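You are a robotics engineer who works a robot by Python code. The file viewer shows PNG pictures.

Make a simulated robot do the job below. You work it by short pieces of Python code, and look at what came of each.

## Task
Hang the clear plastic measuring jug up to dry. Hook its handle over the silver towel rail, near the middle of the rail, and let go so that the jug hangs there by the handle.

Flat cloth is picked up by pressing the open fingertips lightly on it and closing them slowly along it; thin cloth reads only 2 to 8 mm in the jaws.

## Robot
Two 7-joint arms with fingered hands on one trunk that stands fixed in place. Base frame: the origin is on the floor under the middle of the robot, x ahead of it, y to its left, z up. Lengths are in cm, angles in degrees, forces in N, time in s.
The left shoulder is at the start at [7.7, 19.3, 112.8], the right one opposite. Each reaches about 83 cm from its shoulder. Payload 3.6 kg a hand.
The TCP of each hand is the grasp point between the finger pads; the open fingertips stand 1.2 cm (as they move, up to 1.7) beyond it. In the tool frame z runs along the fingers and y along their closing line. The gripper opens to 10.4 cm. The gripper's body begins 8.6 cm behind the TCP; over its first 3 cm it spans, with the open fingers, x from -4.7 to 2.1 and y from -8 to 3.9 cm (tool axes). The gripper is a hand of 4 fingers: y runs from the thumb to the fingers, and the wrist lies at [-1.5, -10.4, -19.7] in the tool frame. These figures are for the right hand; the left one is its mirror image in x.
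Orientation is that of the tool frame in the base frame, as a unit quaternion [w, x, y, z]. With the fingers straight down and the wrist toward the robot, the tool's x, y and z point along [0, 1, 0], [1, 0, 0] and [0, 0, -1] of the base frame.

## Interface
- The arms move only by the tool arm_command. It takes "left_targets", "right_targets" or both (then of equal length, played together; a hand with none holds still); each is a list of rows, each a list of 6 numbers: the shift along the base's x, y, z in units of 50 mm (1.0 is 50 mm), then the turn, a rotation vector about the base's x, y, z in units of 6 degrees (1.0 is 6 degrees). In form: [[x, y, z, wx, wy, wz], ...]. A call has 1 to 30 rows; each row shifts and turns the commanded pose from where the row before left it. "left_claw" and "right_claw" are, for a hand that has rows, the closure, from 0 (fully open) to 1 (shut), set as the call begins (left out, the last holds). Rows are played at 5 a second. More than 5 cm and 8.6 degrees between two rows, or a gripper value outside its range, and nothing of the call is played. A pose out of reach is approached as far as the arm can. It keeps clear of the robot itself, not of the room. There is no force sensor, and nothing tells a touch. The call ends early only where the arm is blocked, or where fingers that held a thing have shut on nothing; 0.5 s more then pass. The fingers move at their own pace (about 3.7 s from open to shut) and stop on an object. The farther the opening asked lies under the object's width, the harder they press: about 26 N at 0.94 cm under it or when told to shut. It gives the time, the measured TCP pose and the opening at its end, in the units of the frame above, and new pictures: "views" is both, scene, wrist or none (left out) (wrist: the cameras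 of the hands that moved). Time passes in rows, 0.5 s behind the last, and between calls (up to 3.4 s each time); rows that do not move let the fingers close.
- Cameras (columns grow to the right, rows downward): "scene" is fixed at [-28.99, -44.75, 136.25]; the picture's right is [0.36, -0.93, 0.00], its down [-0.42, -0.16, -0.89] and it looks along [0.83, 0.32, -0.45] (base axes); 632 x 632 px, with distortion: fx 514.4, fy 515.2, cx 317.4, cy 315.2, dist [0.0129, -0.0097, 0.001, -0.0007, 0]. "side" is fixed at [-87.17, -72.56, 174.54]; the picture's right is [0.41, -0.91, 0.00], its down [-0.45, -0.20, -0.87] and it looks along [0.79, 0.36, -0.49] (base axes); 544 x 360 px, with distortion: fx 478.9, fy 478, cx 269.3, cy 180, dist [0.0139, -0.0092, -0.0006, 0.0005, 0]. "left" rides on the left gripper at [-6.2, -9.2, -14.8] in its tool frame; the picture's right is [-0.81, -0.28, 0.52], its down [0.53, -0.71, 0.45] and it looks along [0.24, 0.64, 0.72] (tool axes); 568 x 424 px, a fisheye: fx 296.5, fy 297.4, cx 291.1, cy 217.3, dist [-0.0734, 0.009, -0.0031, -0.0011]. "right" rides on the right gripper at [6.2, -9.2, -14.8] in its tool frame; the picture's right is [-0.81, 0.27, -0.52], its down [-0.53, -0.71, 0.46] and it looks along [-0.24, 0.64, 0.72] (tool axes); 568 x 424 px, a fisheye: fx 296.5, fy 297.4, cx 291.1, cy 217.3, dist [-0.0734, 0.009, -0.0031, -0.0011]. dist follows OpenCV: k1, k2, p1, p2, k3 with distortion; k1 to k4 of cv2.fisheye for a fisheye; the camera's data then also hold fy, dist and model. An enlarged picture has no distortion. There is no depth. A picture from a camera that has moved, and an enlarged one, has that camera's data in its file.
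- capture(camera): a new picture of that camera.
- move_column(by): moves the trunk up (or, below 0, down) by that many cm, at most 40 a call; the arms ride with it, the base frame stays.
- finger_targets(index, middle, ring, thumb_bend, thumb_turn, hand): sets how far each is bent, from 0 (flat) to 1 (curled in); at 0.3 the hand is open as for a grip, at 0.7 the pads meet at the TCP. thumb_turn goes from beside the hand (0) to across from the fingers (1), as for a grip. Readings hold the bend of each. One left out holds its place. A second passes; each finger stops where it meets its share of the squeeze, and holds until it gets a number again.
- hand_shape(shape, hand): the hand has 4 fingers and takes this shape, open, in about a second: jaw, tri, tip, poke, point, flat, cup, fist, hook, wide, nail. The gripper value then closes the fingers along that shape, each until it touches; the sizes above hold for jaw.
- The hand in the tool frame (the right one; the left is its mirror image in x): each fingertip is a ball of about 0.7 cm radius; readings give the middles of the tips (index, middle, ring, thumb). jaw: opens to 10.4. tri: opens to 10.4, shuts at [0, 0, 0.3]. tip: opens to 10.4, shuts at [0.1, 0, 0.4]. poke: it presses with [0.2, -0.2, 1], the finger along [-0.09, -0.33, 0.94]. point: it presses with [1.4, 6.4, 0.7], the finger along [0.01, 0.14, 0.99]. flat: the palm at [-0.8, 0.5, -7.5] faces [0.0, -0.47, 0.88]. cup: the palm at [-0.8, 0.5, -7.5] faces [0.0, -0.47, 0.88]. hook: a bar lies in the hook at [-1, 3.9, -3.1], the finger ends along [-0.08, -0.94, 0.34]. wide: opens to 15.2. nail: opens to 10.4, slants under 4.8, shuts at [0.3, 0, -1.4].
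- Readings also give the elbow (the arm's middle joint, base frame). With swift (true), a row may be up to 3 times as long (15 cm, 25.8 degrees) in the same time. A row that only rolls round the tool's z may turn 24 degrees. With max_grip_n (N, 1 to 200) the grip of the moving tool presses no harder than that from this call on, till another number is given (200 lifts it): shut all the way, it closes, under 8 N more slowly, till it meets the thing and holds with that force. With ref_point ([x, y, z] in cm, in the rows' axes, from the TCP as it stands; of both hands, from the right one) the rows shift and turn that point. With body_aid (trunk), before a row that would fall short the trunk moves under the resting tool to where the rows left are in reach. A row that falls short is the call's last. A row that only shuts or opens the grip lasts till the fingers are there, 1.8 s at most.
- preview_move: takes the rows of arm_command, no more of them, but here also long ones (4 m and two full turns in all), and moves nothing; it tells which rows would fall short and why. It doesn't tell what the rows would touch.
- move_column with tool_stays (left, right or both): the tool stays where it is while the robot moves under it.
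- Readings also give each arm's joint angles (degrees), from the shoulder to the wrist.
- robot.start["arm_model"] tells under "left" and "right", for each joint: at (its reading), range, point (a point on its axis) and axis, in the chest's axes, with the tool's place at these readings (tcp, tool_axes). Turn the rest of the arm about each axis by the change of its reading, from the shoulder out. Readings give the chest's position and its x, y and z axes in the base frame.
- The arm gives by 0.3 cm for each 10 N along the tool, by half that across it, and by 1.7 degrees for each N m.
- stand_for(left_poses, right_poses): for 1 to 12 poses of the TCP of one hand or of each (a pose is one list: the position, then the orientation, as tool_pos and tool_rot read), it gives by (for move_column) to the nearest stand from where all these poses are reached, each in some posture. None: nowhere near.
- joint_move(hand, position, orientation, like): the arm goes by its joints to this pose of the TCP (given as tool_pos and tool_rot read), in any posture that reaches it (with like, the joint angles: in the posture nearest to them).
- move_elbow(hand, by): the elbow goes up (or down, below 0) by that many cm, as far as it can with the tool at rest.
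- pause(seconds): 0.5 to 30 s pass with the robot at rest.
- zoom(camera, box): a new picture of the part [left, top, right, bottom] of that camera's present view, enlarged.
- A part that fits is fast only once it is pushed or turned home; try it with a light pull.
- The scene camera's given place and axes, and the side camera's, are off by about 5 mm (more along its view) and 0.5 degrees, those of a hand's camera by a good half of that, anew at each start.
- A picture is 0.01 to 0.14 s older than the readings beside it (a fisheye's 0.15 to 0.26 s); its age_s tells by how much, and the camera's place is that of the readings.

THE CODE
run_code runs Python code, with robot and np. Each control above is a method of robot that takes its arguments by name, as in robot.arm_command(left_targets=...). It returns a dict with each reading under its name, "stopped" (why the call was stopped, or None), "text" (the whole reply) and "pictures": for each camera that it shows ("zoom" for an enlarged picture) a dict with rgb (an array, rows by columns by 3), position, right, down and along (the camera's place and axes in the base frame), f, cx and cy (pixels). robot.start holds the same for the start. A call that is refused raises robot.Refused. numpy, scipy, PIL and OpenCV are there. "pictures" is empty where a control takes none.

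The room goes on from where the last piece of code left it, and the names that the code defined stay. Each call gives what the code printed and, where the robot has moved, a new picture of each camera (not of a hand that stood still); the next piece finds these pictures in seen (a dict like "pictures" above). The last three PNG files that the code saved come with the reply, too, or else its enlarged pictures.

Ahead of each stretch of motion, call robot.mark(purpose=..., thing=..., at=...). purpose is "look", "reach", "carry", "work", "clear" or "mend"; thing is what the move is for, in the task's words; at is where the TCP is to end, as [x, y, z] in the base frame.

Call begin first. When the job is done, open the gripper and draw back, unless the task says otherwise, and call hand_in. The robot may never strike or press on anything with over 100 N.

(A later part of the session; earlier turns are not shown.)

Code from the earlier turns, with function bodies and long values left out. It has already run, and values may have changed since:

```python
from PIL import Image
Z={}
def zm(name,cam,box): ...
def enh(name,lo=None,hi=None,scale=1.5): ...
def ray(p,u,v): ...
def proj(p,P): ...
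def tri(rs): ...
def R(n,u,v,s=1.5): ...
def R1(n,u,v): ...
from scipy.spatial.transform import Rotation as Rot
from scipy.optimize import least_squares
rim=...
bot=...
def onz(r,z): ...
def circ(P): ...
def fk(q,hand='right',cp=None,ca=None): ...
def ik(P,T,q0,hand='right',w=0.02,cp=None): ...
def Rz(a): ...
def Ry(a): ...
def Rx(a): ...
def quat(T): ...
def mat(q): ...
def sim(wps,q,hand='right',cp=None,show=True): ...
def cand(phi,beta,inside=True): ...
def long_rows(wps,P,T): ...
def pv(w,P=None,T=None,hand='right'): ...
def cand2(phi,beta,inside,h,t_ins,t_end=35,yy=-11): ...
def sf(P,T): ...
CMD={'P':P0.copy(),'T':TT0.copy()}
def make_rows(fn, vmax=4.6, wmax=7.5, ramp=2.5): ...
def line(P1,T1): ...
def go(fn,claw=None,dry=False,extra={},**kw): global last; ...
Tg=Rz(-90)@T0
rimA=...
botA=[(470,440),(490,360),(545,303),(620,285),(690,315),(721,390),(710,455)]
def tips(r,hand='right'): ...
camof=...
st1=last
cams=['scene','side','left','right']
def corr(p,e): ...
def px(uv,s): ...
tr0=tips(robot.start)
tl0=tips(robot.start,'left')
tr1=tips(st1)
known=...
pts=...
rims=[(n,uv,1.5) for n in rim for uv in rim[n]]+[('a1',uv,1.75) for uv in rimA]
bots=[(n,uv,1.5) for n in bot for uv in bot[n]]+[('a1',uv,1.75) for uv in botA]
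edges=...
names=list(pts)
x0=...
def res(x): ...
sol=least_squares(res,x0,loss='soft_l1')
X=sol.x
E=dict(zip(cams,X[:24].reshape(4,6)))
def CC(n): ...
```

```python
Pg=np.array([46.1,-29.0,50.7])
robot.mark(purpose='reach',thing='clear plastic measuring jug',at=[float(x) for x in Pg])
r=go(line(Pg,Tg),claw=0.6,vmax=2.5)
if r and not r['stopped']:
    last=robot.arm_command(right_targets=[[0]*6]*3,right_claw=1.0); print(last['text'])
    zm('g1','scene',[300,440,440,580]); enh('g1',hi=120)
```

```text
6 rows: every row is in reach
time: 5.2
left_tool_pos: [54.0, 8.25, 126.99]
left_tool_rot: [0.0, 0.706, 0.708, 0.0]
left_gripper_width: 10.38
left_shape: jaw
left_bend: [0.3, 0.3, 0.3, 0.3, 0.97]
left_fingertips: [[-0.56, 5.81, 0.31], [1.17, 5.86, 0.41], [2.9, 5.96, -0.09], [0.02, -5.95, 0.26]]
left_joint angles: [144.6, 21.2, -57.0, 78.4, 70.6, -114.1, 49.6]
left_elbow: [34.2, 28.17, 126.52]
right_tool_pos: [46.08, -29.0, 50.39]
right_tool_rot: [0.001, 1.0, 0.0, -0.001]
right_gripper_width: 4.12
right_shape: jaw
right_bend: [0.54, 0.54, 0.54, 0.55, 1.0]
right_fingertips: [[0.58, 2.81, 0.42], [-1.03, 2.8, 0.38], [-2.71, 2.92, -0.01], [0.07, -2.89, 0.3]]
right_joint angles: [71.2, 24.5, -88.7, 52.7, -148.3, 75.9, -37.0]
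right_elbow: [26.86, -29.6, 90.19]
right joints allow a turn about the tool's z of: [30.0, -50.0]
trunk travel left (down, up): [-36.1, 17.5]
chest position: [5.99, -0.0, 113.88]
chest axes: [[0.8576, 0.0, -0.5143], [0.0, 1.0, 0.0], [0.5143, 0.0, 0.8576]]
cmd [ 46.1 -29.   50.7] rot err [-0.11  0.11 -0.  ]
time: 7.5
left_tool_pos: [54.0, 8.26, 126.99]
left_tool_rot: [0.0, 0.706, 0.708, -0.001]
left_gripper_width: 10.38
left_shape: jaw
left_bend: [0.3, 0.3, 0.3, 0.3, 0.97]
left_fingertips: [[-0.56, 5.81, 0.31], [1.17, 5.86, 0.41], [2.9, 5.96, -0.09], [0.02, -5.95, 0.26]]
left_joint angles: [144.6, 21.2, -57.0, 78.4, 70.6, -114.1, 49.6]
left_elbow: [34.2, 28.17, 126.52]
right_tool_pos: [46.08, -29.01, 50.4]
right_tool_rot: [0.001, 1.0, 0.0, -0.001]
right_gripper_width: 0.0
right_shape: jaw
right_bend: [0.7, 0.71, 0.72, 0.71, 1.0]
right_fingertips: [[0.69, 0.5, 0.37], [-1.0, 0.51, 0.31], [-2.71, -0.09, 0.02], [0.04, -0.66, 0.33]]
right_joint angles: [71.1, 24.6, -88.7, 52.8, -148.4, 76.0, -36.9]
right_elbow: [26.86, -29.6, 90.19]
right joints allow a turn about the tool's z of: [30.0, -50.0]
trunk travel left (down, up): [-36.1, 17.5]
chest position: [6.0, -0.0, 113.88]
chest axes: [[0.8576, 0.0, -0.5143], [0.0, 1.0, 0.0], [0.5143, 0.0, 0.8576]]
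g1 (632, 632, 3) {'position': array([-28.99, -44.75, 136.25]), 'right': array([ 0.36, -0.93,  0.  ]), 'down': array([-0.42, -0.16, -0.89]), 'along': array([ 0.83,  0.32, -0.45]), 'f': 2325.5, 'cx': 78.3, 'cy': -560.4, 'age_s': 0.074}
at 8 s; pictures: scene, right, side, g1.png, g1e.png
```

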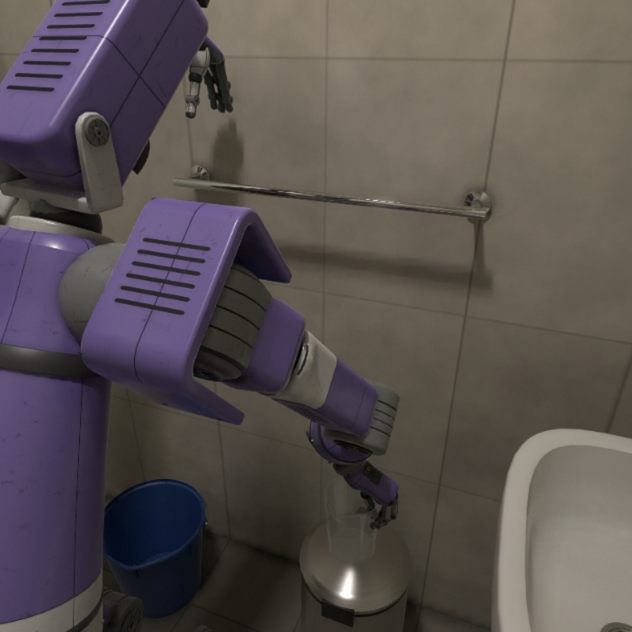

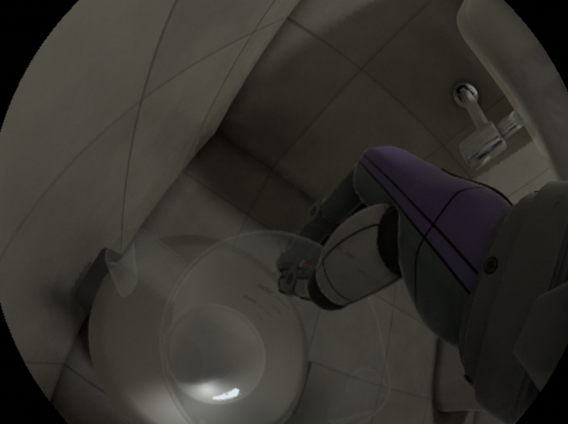

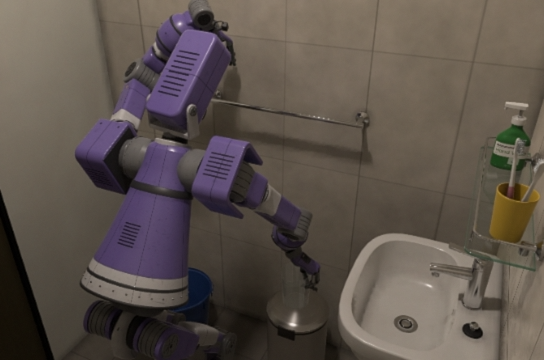

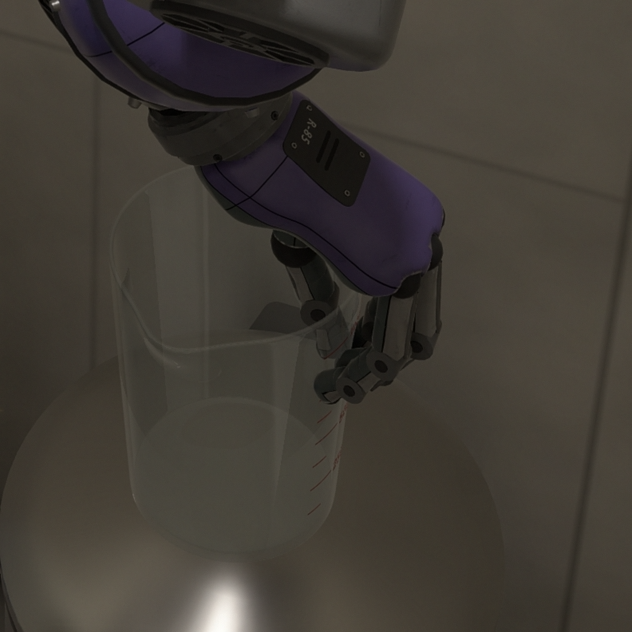

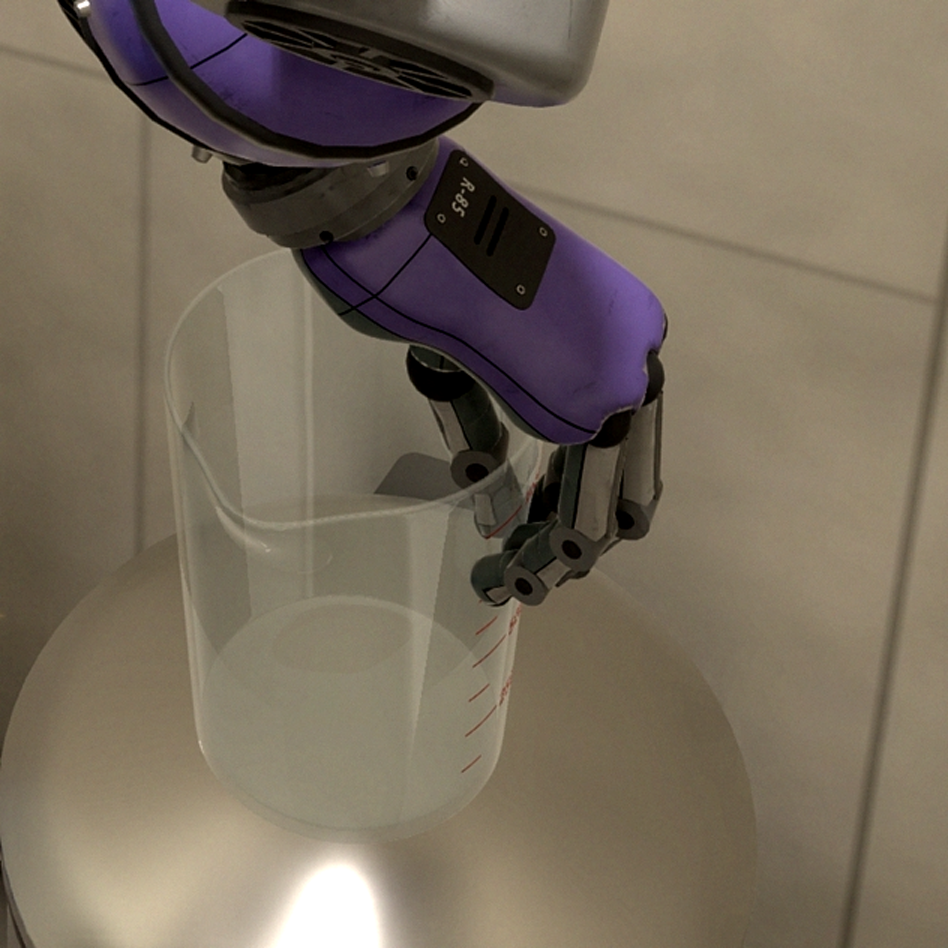

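```python
st2=last
zm('g2','right',[95,195,405,424]); enh('g2',lo=10,hi=100,scale=1.75)
zm('g3','right',[95,210,215,310]); enh('g3',lo=10,hi=100)
camof.update(g1='scene',g2='right',g3='right')
Image.open('g2e.png').save('g2f.png')
```

```text
g2 (568, 568, 3) {'position': array([ 52.22, -19.84,  65.2 ]), 'right': array([-0.81, -0.27,  0.52]), 'down': array([-0.53,  0.71, -0.46]), 'along': array([-0.25, -0.65, -0.72]), 'f': 334.9, 'cx': 389.2, 'cy': 94.7, 'age_s': 0.182}
g3 (568, 568, 3) {'position': array([ 52.22, -19.84,  65.2 ]), 'right': array([-0.81, -0.27,  0.52]), 'down': array([-0.53,  0.71, -0.46]), 'along': array([-0.25, -0.65, -0.72]), 'f': 947.9, 'cx': 817.9, 'cy': 105.5, 'age_s': 0.182}
at 8 s; pictures: g3.png, g3e.png, g2f.png
```

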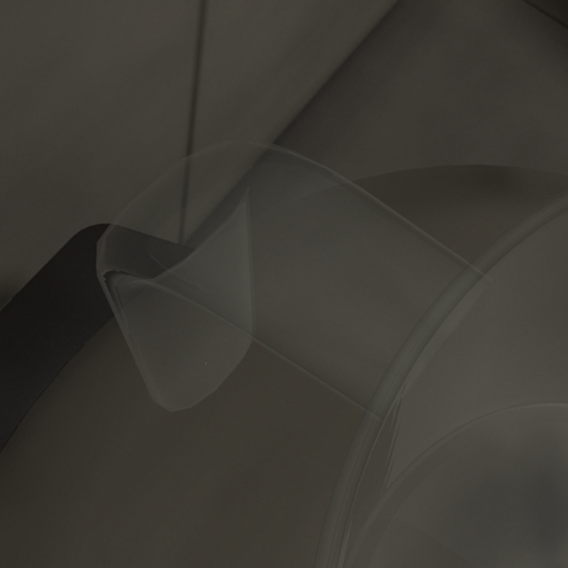

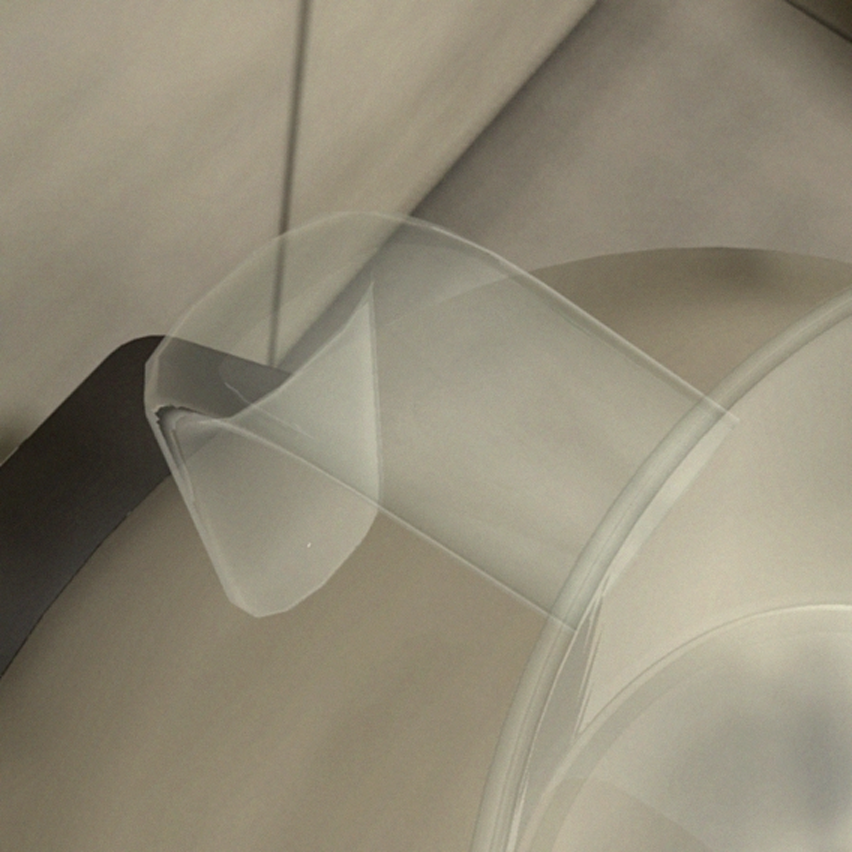

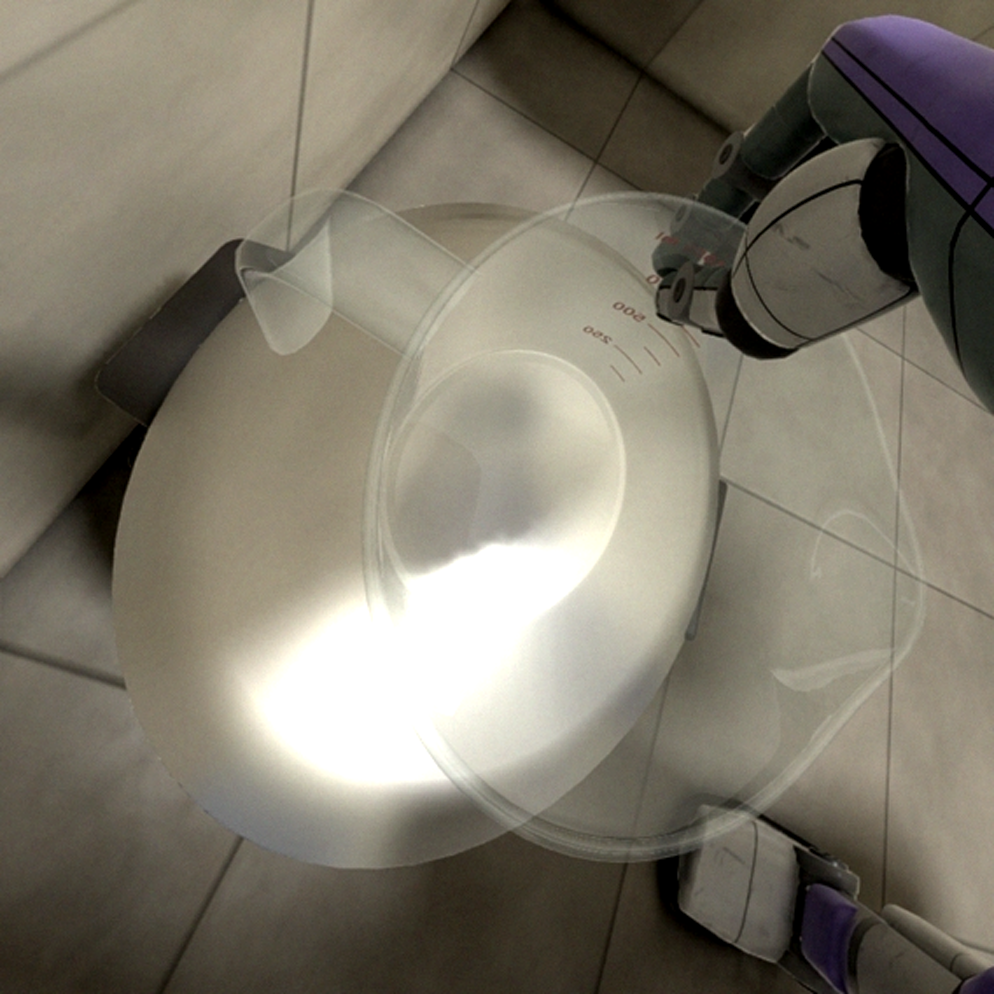

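```python
RJ,RB,HJ=5.82,4.85,14.2
def fitjug(rimo,boto,pto,p0,r0=np.zeros(3)):
    # jug frame: origin rim centre, x to handle, z up
    def f(x):
        Rm=Rot.from_rotvec(np.radians(x[3:6])).as_matrix(); r=[]
        def loc(n,uv,s):
            o,d=ray(CC(n),*px(uv,s)); return Rm.T@(o-x[:3]),Rm.T@d
        for n,uv,s in rimo: r.append(np.linalg.norm(onz(loc(n,uv,s),0)[:2])-RJ)
        for n,uv,s in boto: r.append(np.linalg.norm(onz(loc(n,uv,s),-HJ)[:2])-RB)
        for n,uv,s,P in pto:
            o,d=loc(n,uv,s); r+=list(np.cross(np.array(P)-o,d)*.5)
        return r
    s=least_squares(f,np.r_[p0,r0]); print('fit',s.x,'max res',np.abs(s.fun).max().round(2))
    return s.x[:3],Rot.from_rotvec(np.radians(s.x[3:6])).as_matrix()
SP=(-7.05,0,0); HT=(9.3,0,-11.5)
J0=fitjug(rims,bots,[(n,uv,s,SP) for n,uv,s in pts['spout']]+[(n,uv,s,HT) for n,uv,s in pts['htip']],X[24:27])
rimG=[('g2',uv,1.75) for uv in [(372,560),(380,440),(420,330),(490,250),(570,207),(650,196),(720,215),(860,370),(440,755),(530,828),(630,851),(730,825)]]
botG=[('g2',uv,1.75) for uv in [(400,430),(450,372),(520,351),(590,380),(624,460),(605,550)]]
J1=fitjug(rimG+[('g1',uv,1.5) for uv in [(168,375),(185,318),(235,272),(290,250),(450,500),(520,460)]],botG+[('g1',uv,1.5) for uv in [(205,690),(260,620),(350,597),(440,618),(490,765),(430,823),(350,840),(250,805)]],
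  [('g2',(918,620),1.75,SP),('g1',(265,525),1.5,SP),('g3',(300,565),1.5,HT)],X[24:27])
def jray(J,n,uv,s):
    o,d=ray(CC(n),*px(uv,s)); return J[1].T@(o-J[0]),J[1].T@d
print('tip',tri([jray(J0,'z5',(551,365),1.5),jray(J0,'a2',(378,362),1.5),jray(J1,'g3',(300,565),1.5)]))
print('root L',tri([jray(J0,'z5',(468,160),1.5),jray(J0,'a2',(608,488),1.5),jray(J1,'g3',(575,631),1.5)]))
print('root R',tri([jray(J0,'z5',(548,178),1.5),jray(J0,'a2',(718,315),1.5),jray(J1,'g3',(738,421),1.5)]))
def ony(r,y): o,d=r; return o+d*(y-o[1])/d[1]
print('left edge',[ony(jray(J1,'g3',uv,1.5),1.05) for uv in [(575,631),(380,507),(250,430),(175,408),(155,415),(185,500),(230,600)]])
print('right edge',[ony(jray(J1,'g3',uv,1.5),-1.05) for uv in [(738,421),(560,295),(450,228),(372,285),(380,500)]])
print('right edge',[ony(jray(J0,'z5',uv,1.5),-1.05) for uv in [(548,178),(565,130),(580,100),(592,110),(592,330)]])
```

```text
fit [ 45.7  -23.23  53.43  -3.27   0.66   0.4 ] max res 0.3
fit [ 46.4  -23.33  53.68  -2.55   2.42  -6.03] max res 0.21
tip (array([  9.23,   0.  , -11.48]), [0.04, 0.06, 0.08])
root L (array([ 5.54,  1.  , -1.25]), [0.02, 0.07, 0.07])
root R (array([ 5.5 , -1.12, -1.16]), [0.01, 0.01, 0.01])
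left edge [array([ 5.53,  1.05, -1.36]), array([ 7.37,  1.05, -1.32]), array([ 8.56,  1.05, -1.47]), array([ 9.31,  1.05, -2.26]), array([ 9.58,  1.05, -2.93]), array([ 9.55,  1.05, -5.69]), array([ 9.33,  1.05, -9.99])]
right edge [array([ 5.51, -1.05, -1.02]), array([ 7.4 , -1.05, -0.88]), array([ 8.5 , -1.05, -1.01]), array([ 9.24, -1.05, -3.45]), array([  8.99,  -1.05, -11.07])]
right edge [array([ 5.73, -1.05, -1.38]), array([ 7.25, -1.05, -1.16]), array([ 8.62, -1.05, -1.37]), array([ 9.72, -1.05, -2.68]), array([  9.68,  -1.05, -10.3 ])]
at 8 s; pictures: none, as the robot has not moved
```

```python
def inhand(J,st):
    T=mat(st['right_tool_rot']);P=np.array(st['right_tool_pos']); return T.T@(J[0]-P),T.T@J[1]
H=inhand(J1,st2); print(H)
RAIL=np.array([58.13,-10.0,112.45])
def toolfor(railj,tilt,rail=None):
    rail=RAIL if rail is None else rail
    Rj=Ry(-tilt); pj=rail-Rj@np.array(railj,float); T=Rj@H[1].T
    return pj-T@H[0],T
poses=[toolfor((11,0,-14.5),20),toolfor((7,0,-14),20),toolfor((7.3,0,-3.5),22),toolfor((8,0,-2.6),32),toolfor((8,0,-10),32)]
for P,T in poses: print(P,'wrist',P+T@np.array([-1.5,-10.4,-19.7]))
print(robot.stand_for(right_poses=[[float(x) for x in list(P)+quat(T)] for P,T in poses])['text'])
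def bez(ctrl,T1):
    Ta=CMD['T'].copy(); C=np.array([CMD['P']]+list(ctrl),float); rv=Rot.from_matrix(T1@Ta.T).as_rotvec()
    def fn(s):
        c=C.copy()
        while len(c)>1: c=c[:-1]*(1-s)+c[1:]*s
        return c[0],Rot.from_rotvec(rv*(3*s*s-2*s**3)).as_matrix()@Ta
    return fn
robot.mark(purpose='carry',thing='clear plastic measuring jug',at=[float(x) for x in poses[1][0]])
r=go(bez([[46.1,-29,68],[44,-23,88]],toolfor((7,0,-14),8)[1]),vmax=4,ramp=3.5)
zm('g4','right',[95,195,405,424]); enh('g4',lo=10,hi=120,scale=1.75); camof['g4']='right'
```

```text
(array([ 0.31, -5.67, -3.29]), array([[ 0.99,  0.1 ,  0.04],
       [ 0.11, -0.99, -0.04],
       [ 0.04,  0.04, -1.  ]]))
[ 44.43 -15.52 119.15] wrist [ 34.45  -6.22 136.82]
[ 48.36 -15.52 120.04] wrist [ 38.38  -6.22 137.71]
[ 51.76 -15.52 109.85] wrist [ 41.16  -6.22 127.16]
[ 52.19 -15.52 107.65] wrist [ 38.75  -6.22 122.86]
[ 48.27 -15.52 113.92] wrist [ 34.83  -6.22 129.13]
by: 10.0
13 rows: every row is in reach
time: 10.6
left_tool_pos: [54.0, 8.26, 127.01]
left_tool_rot: [0.0, 0.706, 0.708, 0.0]
left_gripper_width: 10.38
left_shape: jaw
left_bend: [0.3, 0.3, 0.3, 0.3, 0.97]
left_fingertips: [[-0.56, 5.81, 0.31], [1.17, 5.86, 0.41], [2.9, 5.96, -0.09], [0.02, -5.95, 0.26]]
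left_joint angles: [144.2, 21.3, -57.1, 78.8, 70.6, -114.0, 49.8]
left_elbow: [34.63, 28.09, 126.57]
right_tool_pos: [43.88, -22.93, 87.75]
right_tool_rot: [-0.015, 0.994, 0.056, 0.089]
right_gripper_width: 0.0
right_shape: jaw
right_bend: [0.7, 0.71, 0.72, 0.71, 1.0]
right_fingertips: [[0.6, 0.5, 0.38], [-1.03, 0.39, 0.43], [-2.66, -0.24, 0.03], [-0.05, -0.71, 0.3]]
right_joint angles: [125.0, 48.1, -107.6, 128.8, -115.1, 109.6, -12.9]
right_elbow: [30.72, -40.56, 113.87]
right joints allow a turn about the tool's z of: [220.0, -50.0]
trunk travel left (down, up): [-36.1, 17.5]
chest position: [5.89, 0.01, 114.12]
chest axes: [[0.8588, 0.0, -0.5123], [0.0, 1.0, 0.0], [0.5123, 0.0, 0.8588]]
cmd [ 44. -23.  88.] rot err [-0.31  0.06  0.21]
g4 (568, 568, 3) {'position': array([ 46.31, -13.65, 103.48]), 'right': array([-0.85, -0.38,  0.36]), 'down': array([-0.52,  0.67, -0.53]), 'along': array([-0.04, -0.64, -0.77]), 'f': 334.9, 'cx': 389.2, 'cy': 94.7, 'age_s': 0.18}
at 11 s; pictures: scene, right, side, g4.png, g4e.png
```

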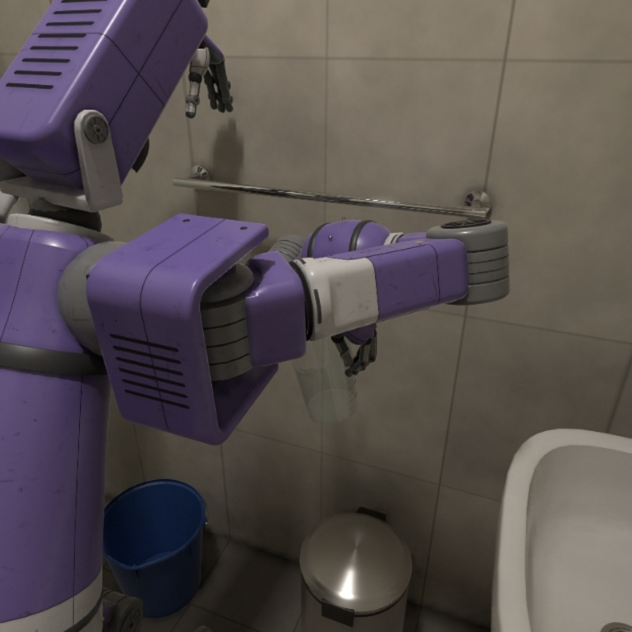

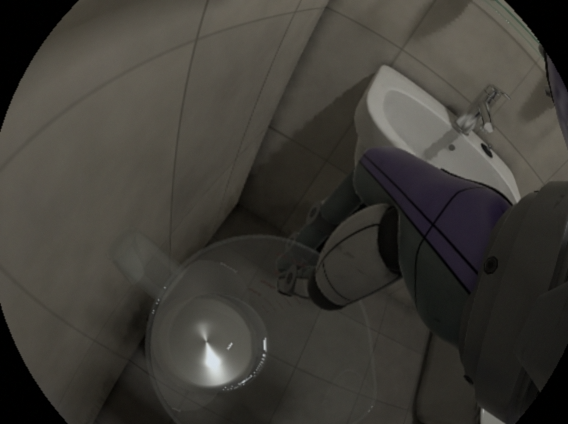

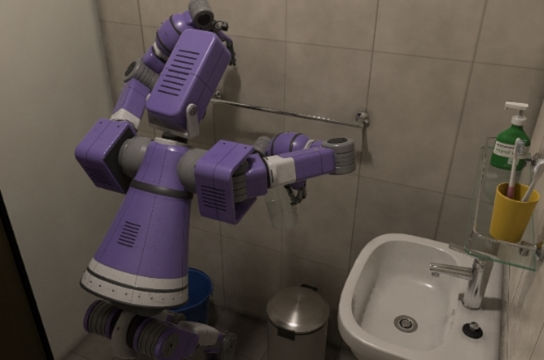

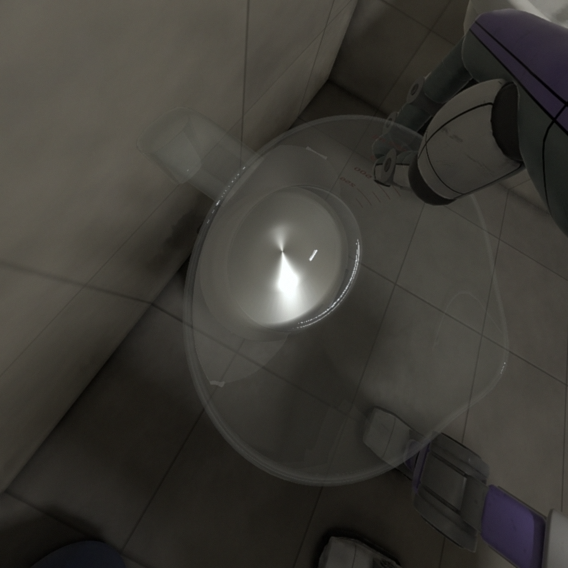

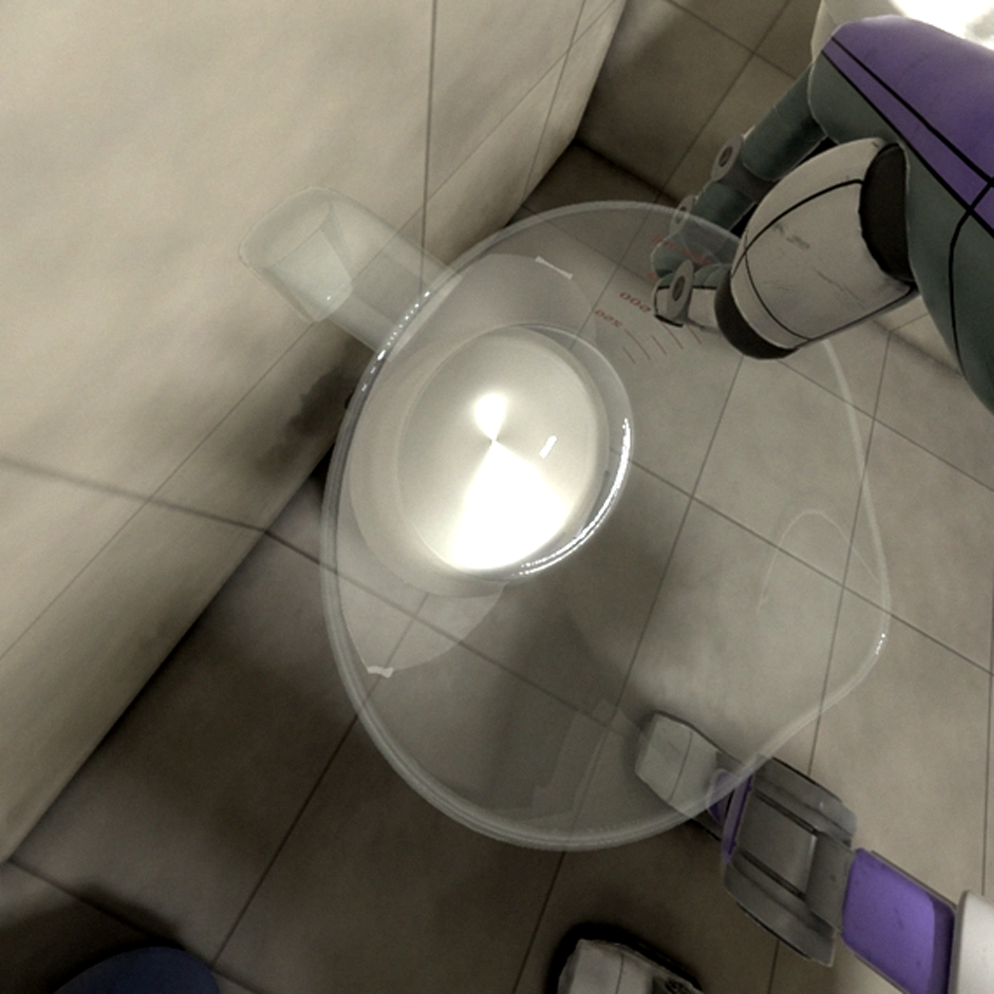

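```python
st3=last
SP=(-7.05,0,0); HT=(9.25,0,-11.5); RL_=(5.54,1.05,-1.2); RR_=(5.52,-1.05,-1.2)
J2=fitjug([('g4',uv,1.75) for uv in [(330,540),(347,420),(400,322),(480,248),(560,211),(630,206),(720,225),(848,410),(352,680),(430,790),(560,843),(680,820)]],
 [('g4',uv,1.75) for uv in [(520,325),(590,345),(631,420),(600,528),(520,578)]],[('g4',(880,640),1.75,SP),('g4',(336,300),1.75,HT)],np.array([44,-17,91.]))
H=inhand(J2,st3); print(H)
last=robot.move_column(by=12); print(last['text'])
zm('g5','right',[95,195,405,424]); enh('g5',lo=10,hi=120,scale=1.75); camof['g5']='right'
```

```text
fit [ 43.52 -16.85  90.2   -7.45  -7.43  -3.93] max res 0.14
(array([ 0.74, -6.13, -2.23]), array([[ 0.98,  0.16,  0.07],
       [ 0.17, -0.97, -0.17],
       [ 0.04,  0.18, -0.98]]))
time: 12.6
left_tool_pos: [54.2, 8.26, 138.71]
left_tool_rot: [0.001, 0.706, 0.708, 0.0]
left_gripper_width: 10.38
left_shape: jaw
left_bend: [0.3, 0.3, 0.3, 0.3, 0.97]
left_fingertips: [[-0.56, 5.81, 0.31], [1.17, 5.86, 0.41], [2.9, 5.96, -0.09], [0.02, -5.95, 0.26]]
left_joint angles: [126.7, 16.2, -49.4, 71.8, 58.8, -114.9, 42.0]
left_elbow: [32.82, 25.62, 137.02]
right_tool_pos: [43.91, -22.94, 99.81]
right_tool_rot: [-0.017, 0.994, 0.054, 0.091]
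right_gripper_width: 0.0
right_shape: jaw
right_bend: [0.7, 0.71, 0.72, 0.71, 1.0]
right_fingertips: [[0.6, 0.5, 0.38], [-1.03, 0.39, 0.43], [-2.66, -0.24, 0.03], [-0.05, -0.71, 0.3]]
right_joint angles: [99.4, 47.8, -92.2, 121.5, -123.1, 114.9, -22.7]
right_elbow: [27.41, -40.54, 122.14]
trunk travel left (down, up): [-48.1, 5.5]
chest position: [2.6, -0.03, 126.35]
chest axes: [[0.9472, 0.0, -0.3207], [0.0, 1.0, -0.0001], [0.3207, 0.0, 0.9472]]
g5 (568, 568, 3) {'position': array([ 46.32, -13.73, 115.62]), 'right': array([-0.86, -0.38,  0.35]), 'down': array([-0.52,  0.67, -0.53]), 'along': array([-0.04, -0.63, -0.77]), 'f': 334.9, 'cx': 389.2, 'cy': 94.7, 'age_s': 0.164}
at 13 s; pictures: scene, right, left, side, g5.png, g5e.png
```

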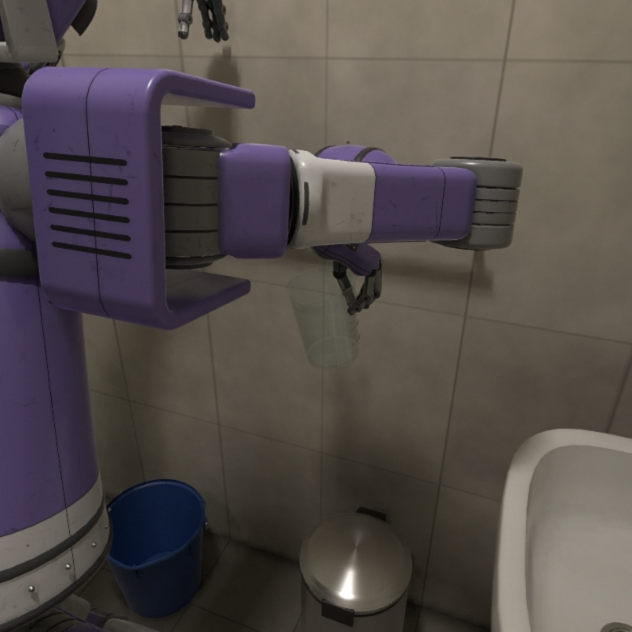

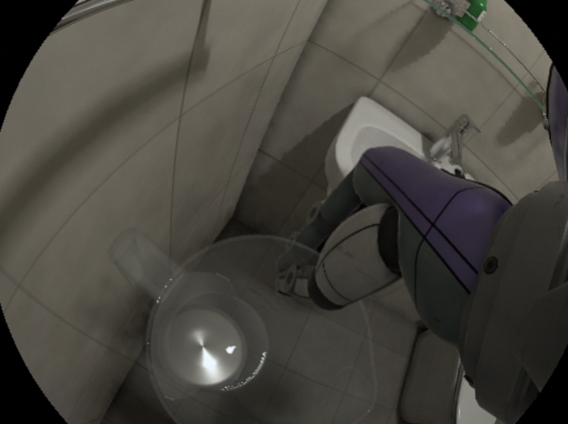

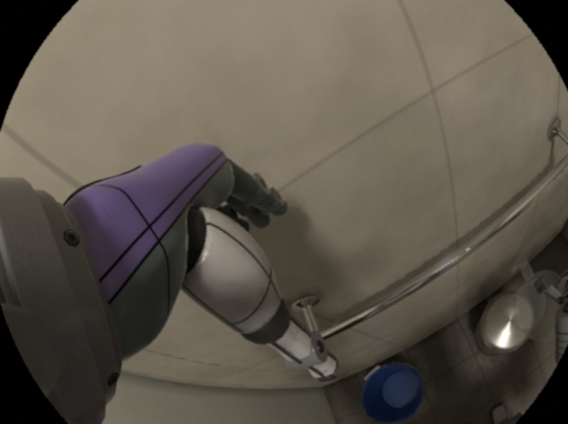

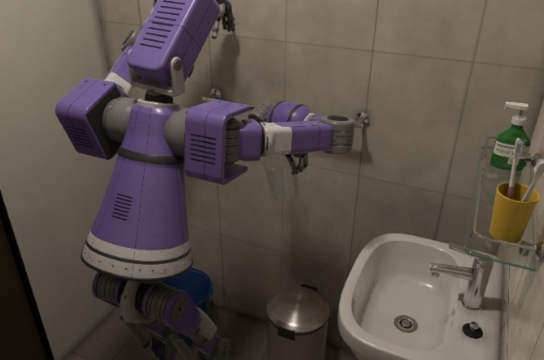

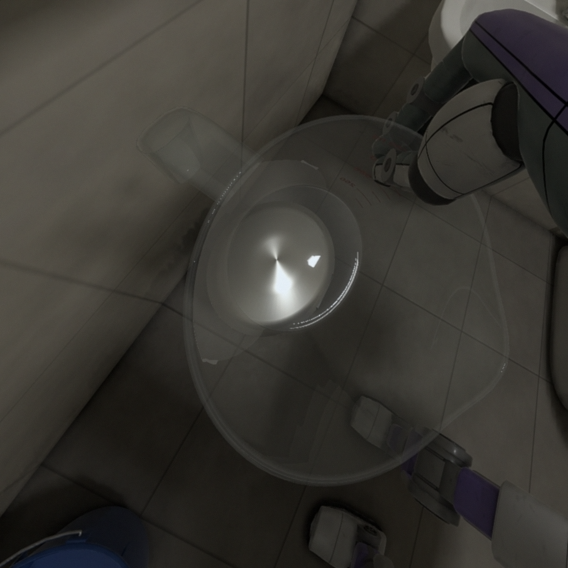

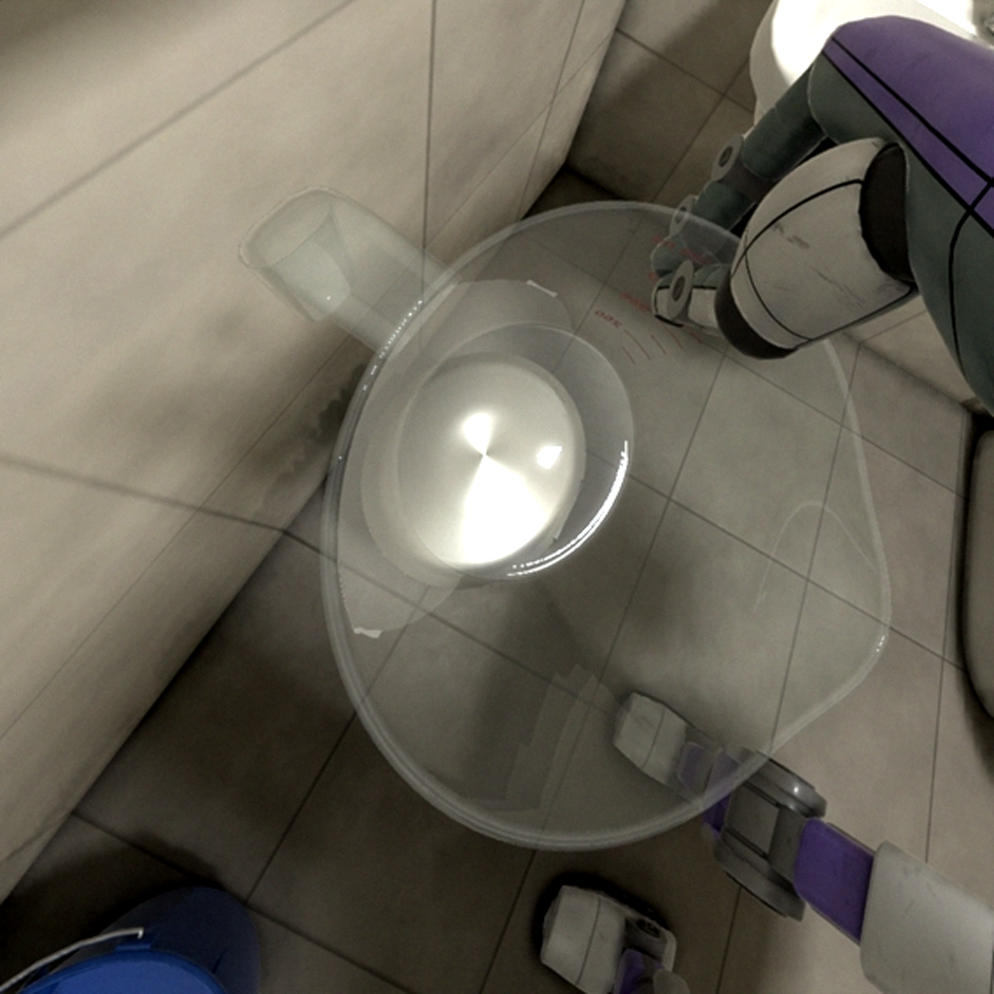

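```python
st4=last
CMD['P']=CMD['P']+[0,0,12]
a=np.radians(np.arange(0,360,10))
body=np.concatenate([np.c_[(RJ-.1+(RB-RJ+.1)*t)*np.cos(a),(RJ-.1+(RB-RJ+.1)*t)*np.sin(a),np.full(len(a),-HJ*t)] for t in np.linspace(0,1,30)])
def poly(p,n=12): return np.concatenate([np.linspace(p[i],p[i+1],n) for i in range(len(p)-1)])
hin=poly([(5.6,0,-1.6),(8.2,0,-1.6),(8.8,0,-2.0),(9.0,0,-2.8),(8.93,0,-7),(8.85,0,-11.5),(9.25,0,-11.8)]); hout=poly([(5.6,0,-.8),(8.5,0,-.8),(9.5,0,-1.5),(9.85,0,-2.8),(9.65,0,-11.5),(9.25,0,-11.8)])
hl=poly([(5.55,1.05,-1.2),(8.4,1.05,-1.2),(9.15,1.05,-1.8),(9.42,1.05,-2.8),(9.25,1.05,-11.0)]); hr=hl*[1,-1,1]
handle=np.concatenate([hin,hout,hl,hr])
def jw(pts,P,T): return (np.array(pts,float)@H[1].T+H[0])@T.T+P
def clear(P,T):
    b=jw(body,P,T);h=jw(handle,P,T)
    d=lambda w:np.hypot(w[:,0]-RAIL[0],w[:,2]-RAIL[2]).min()-.86
    return np.array([d(b),d(h),64.7-max(b[:,0].max(),h[:,0].max())])
Po,To=toolfor((6.95,0,-14.5),20)
fn=bez([[44,-19,112],[44,-16.5,123],Po],To)
for s in np.linspace(0,1,16): print(fn(s)[0],clear(*fn(s)))
w=[('',*fn(s)) for s in np.linspace(0,1,9)[1:]]+[('',*toolfor((7.3,0,-3.5),22)),('',*toolfor((8,0,-2.6),32)),('',*toolfor((8,0,-10),32))]
print(pv(w,CMD['P'],CMD['T']))
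for _,P,T in w[-4:]: print(P,'wrist',P+T@np.array([-1.5,-10.4,-19.7]),'cam',P+T@np.array([6.2,-9.2,-14.8]))
```

```text
[ 44. -23. 100.] [11.88 10.42 10.06]
[ 44.   -22.22 102.38] [10.28  8.32 10.05]
[ 44.01 -21.48 104.72] [9.04 6.4  9.99]
[ 44.03 -20.78 106.98] [8.28 4.9  9.9 ]
[ 44.08 -20.12 109.15] [8.03 3.92 9.77]
[ 44.15 -19.51 111.21] [7.77 3.45 9.61]
[ 44.26 -18.93 113.14] [7.41 3.   9.4 ]
[ 44.42 -18.4  114.9 ] [6.94 2.44 9.15]
[ 44.63 -17.91 116.49] [6.37 1.81 8.86]
[ 44.89 -17.46 117.88] [5.71 1.1  8.51]
[ 45.22 -17.05 119.04] [4.99 1.1  8.11]
[ 45.63 -16.69 119.96] [4.23 1.55 7.65]
[ 46.11 -16.37 120.62] [3.46 2.12 7.13]
[ 46.69 -16.1  120.98] [2.74 2.54 6.52]
[ 47.36 -15.87 121.04] [2.01 2.73 5.84]
[ 48.13 -15.68 120.77] [1.26 2.68 5.06]
every row is in reach
[ 48.13 -15.68 120.77] wrist [ 37.16  -9.28 139.13] cam [ 46.19  -8.35 137.64]
[ 51.64 -15.68 110.08] wrist [ 40.04  -9.28 128.05] cam [ 49.12  -8.35 126.87]
[ 52.03 -15.68 107.86] wrist [ 37.49  -9.28 123.53] cam [ 46.63  -8.35 123.96]
[ 48.11 -15.68 114.13] wrist [ 33.56  -9.28 129.81] cam [ 42.71  -8.35 130.23]
at 13 s; pictures: scene, side
```

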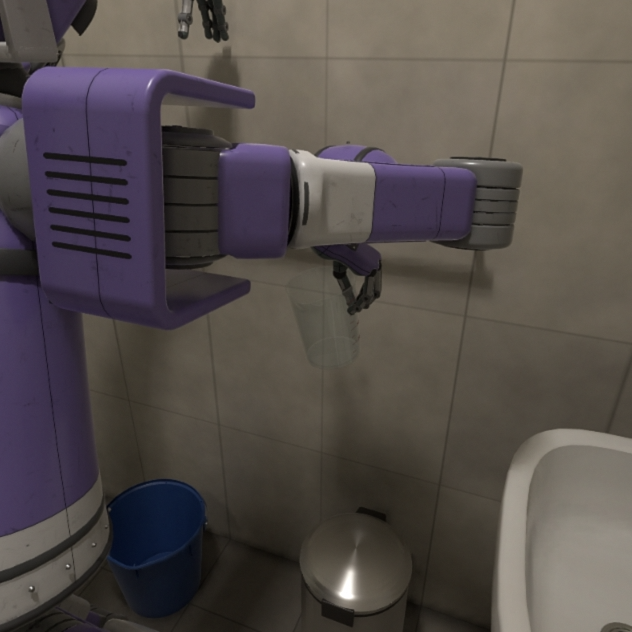

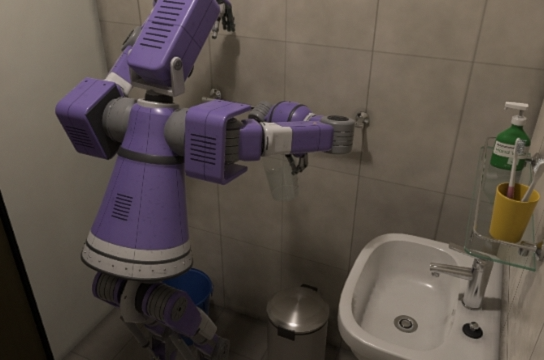

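```python
Po,To=toolfor((7.2,0,-14.5),20)
fn=bez([[43.5,-19,112],[41,-16.5,124.5],Po],To)
c=np.array([clear(*fn(s)) for s in np.linspace(0,1,60)]); print(c.min(0))
if c[:,1].min()>2.0:
    robot.mark(purpose='carry',thing='clear plastic measuring jug',at=[float(x) for x in Po])
    r=go(fn,vmax=2.6,ramp=3.5); st5=last
    zm('k1','right',[95,195,405,424]); camof['k1']='right'
    def box(cam,P,h):
        p=robot.capture(camera=cam)['pictures'][cam]; u,v=proj(p,P)[0]; Hh,W=p['rgb'].shape[:2]
        return [int(max(0,u-h)),int(max(0,v-h)),int(min(W,u+h)),int(min(Hh,v+h))]
    zm('k2','left',box('left',[55,-10,118],70)); camof['k2']='left'
    zm('k3','side',box('side',[55,-10,118],45)); camof['k3']='side'
    enh('k1',lo=10,hi=140,scale=1.75);enh('k2',lo=10,hi=160);enh('k3',lo=10,hi=140)
```

```text
[1.51 2.53 5.29]
13 rows: every row is in reach
time: 15.7
left_tool_pos: [53.95, 8.27, 138.92]
left_tool_rot: [0.0, 0.706, 0.708, -0.001]
left_gripper_width: 10.38
left_shape: jaw
left_bend: [0.3, 0.3, 0.3, 0.3, 0.97]
left_fingertips: [[-0.56, 5.81, 0.31], [1.17, 5.86, 0.41], [2.9, 5.96, -0.09], [0.02, -5.95, 0.26]]
left_joint angles: [127.2, 15.8, -49.3, 71.2, 58.9, -115.1, 41.9]
left_elbow: [32.8, 25.76, 136.89]
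right_tool_pos: [47.81, -15.72, 120.46]
right_tool_rot: [-0.069, 0.973, 0.095, 0.2]
right_gripper_width: 0.0
right_shape: jaw
right_bend: [0.7, 0.71, 0.72, 0.71, 1.0]
right_fingertips: [[0.65, 0.37, 0.37], [-1.03, 0.39, 0.43], [-2.77, -0.04, -0.01], [-0.05, -0.71, 0.3]]
right_joint angles: [147.0, 36.9, -108.9, 116.6, -94.0, 101.0, -21.7]
right_elbow: [25.91, -36.19, 141.24]
right joints allow a turn about the tool's z of: [220.0, -120.0]
trunk travel left (down, up): [-48.1, 5.5]
chest position: [2.61, -0.01, 126.1]
chest axes: [[0.9467, 0.0, -0.3221], [0.0, 1.0, 0.0001], [0.3221, 0.0, 0.9467]]
cmd [ 47.89 -15.68 120.68] rot err [-0.11 -0.07 -0.24]
k1 (568, 568, 3) {'position': array([ 45.99,  -8.31, 137.28]), 'right': array([-0.87, -0.48,  0.12]), 'down': array([-0.46,  0.69, -0.56]), 'along': array([ 0.19, -0.54, -0.82]), 'f': 334.9, 'cx': 389.2, 'cy': 94.7, 'age_s': 0.162}
k2 (568, 568, 3) {'position': array([ 44.84,   1.94, 153.95]), 'right': array([-0.27, -0.81, -0.52]), 'down': array([-0.71,  0.53, -0.46]), 'along': array([ 0.64,  0.24, -0.72]), 'f': 493.3, 'cx': -240.1, 'cy': 214.9, 'age_s': 0.175}
k3 (358, 544, 3) {'position': array([-87.17, -72.56, 174.54]), 'right': array([ 0.41, -0.91,  0.  ]), 'down': array([-0.45, -0.2 , -0.87]), 'along': array([ 0.79,  0.36, -0.49]), 'f': 1907.3, 'cx': 253.2, 'cy': 497.8, 'age_s': 0.07}
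at 16 s; pictures: scene, right, side, k1e.png, k2e.png, k3e.png
```

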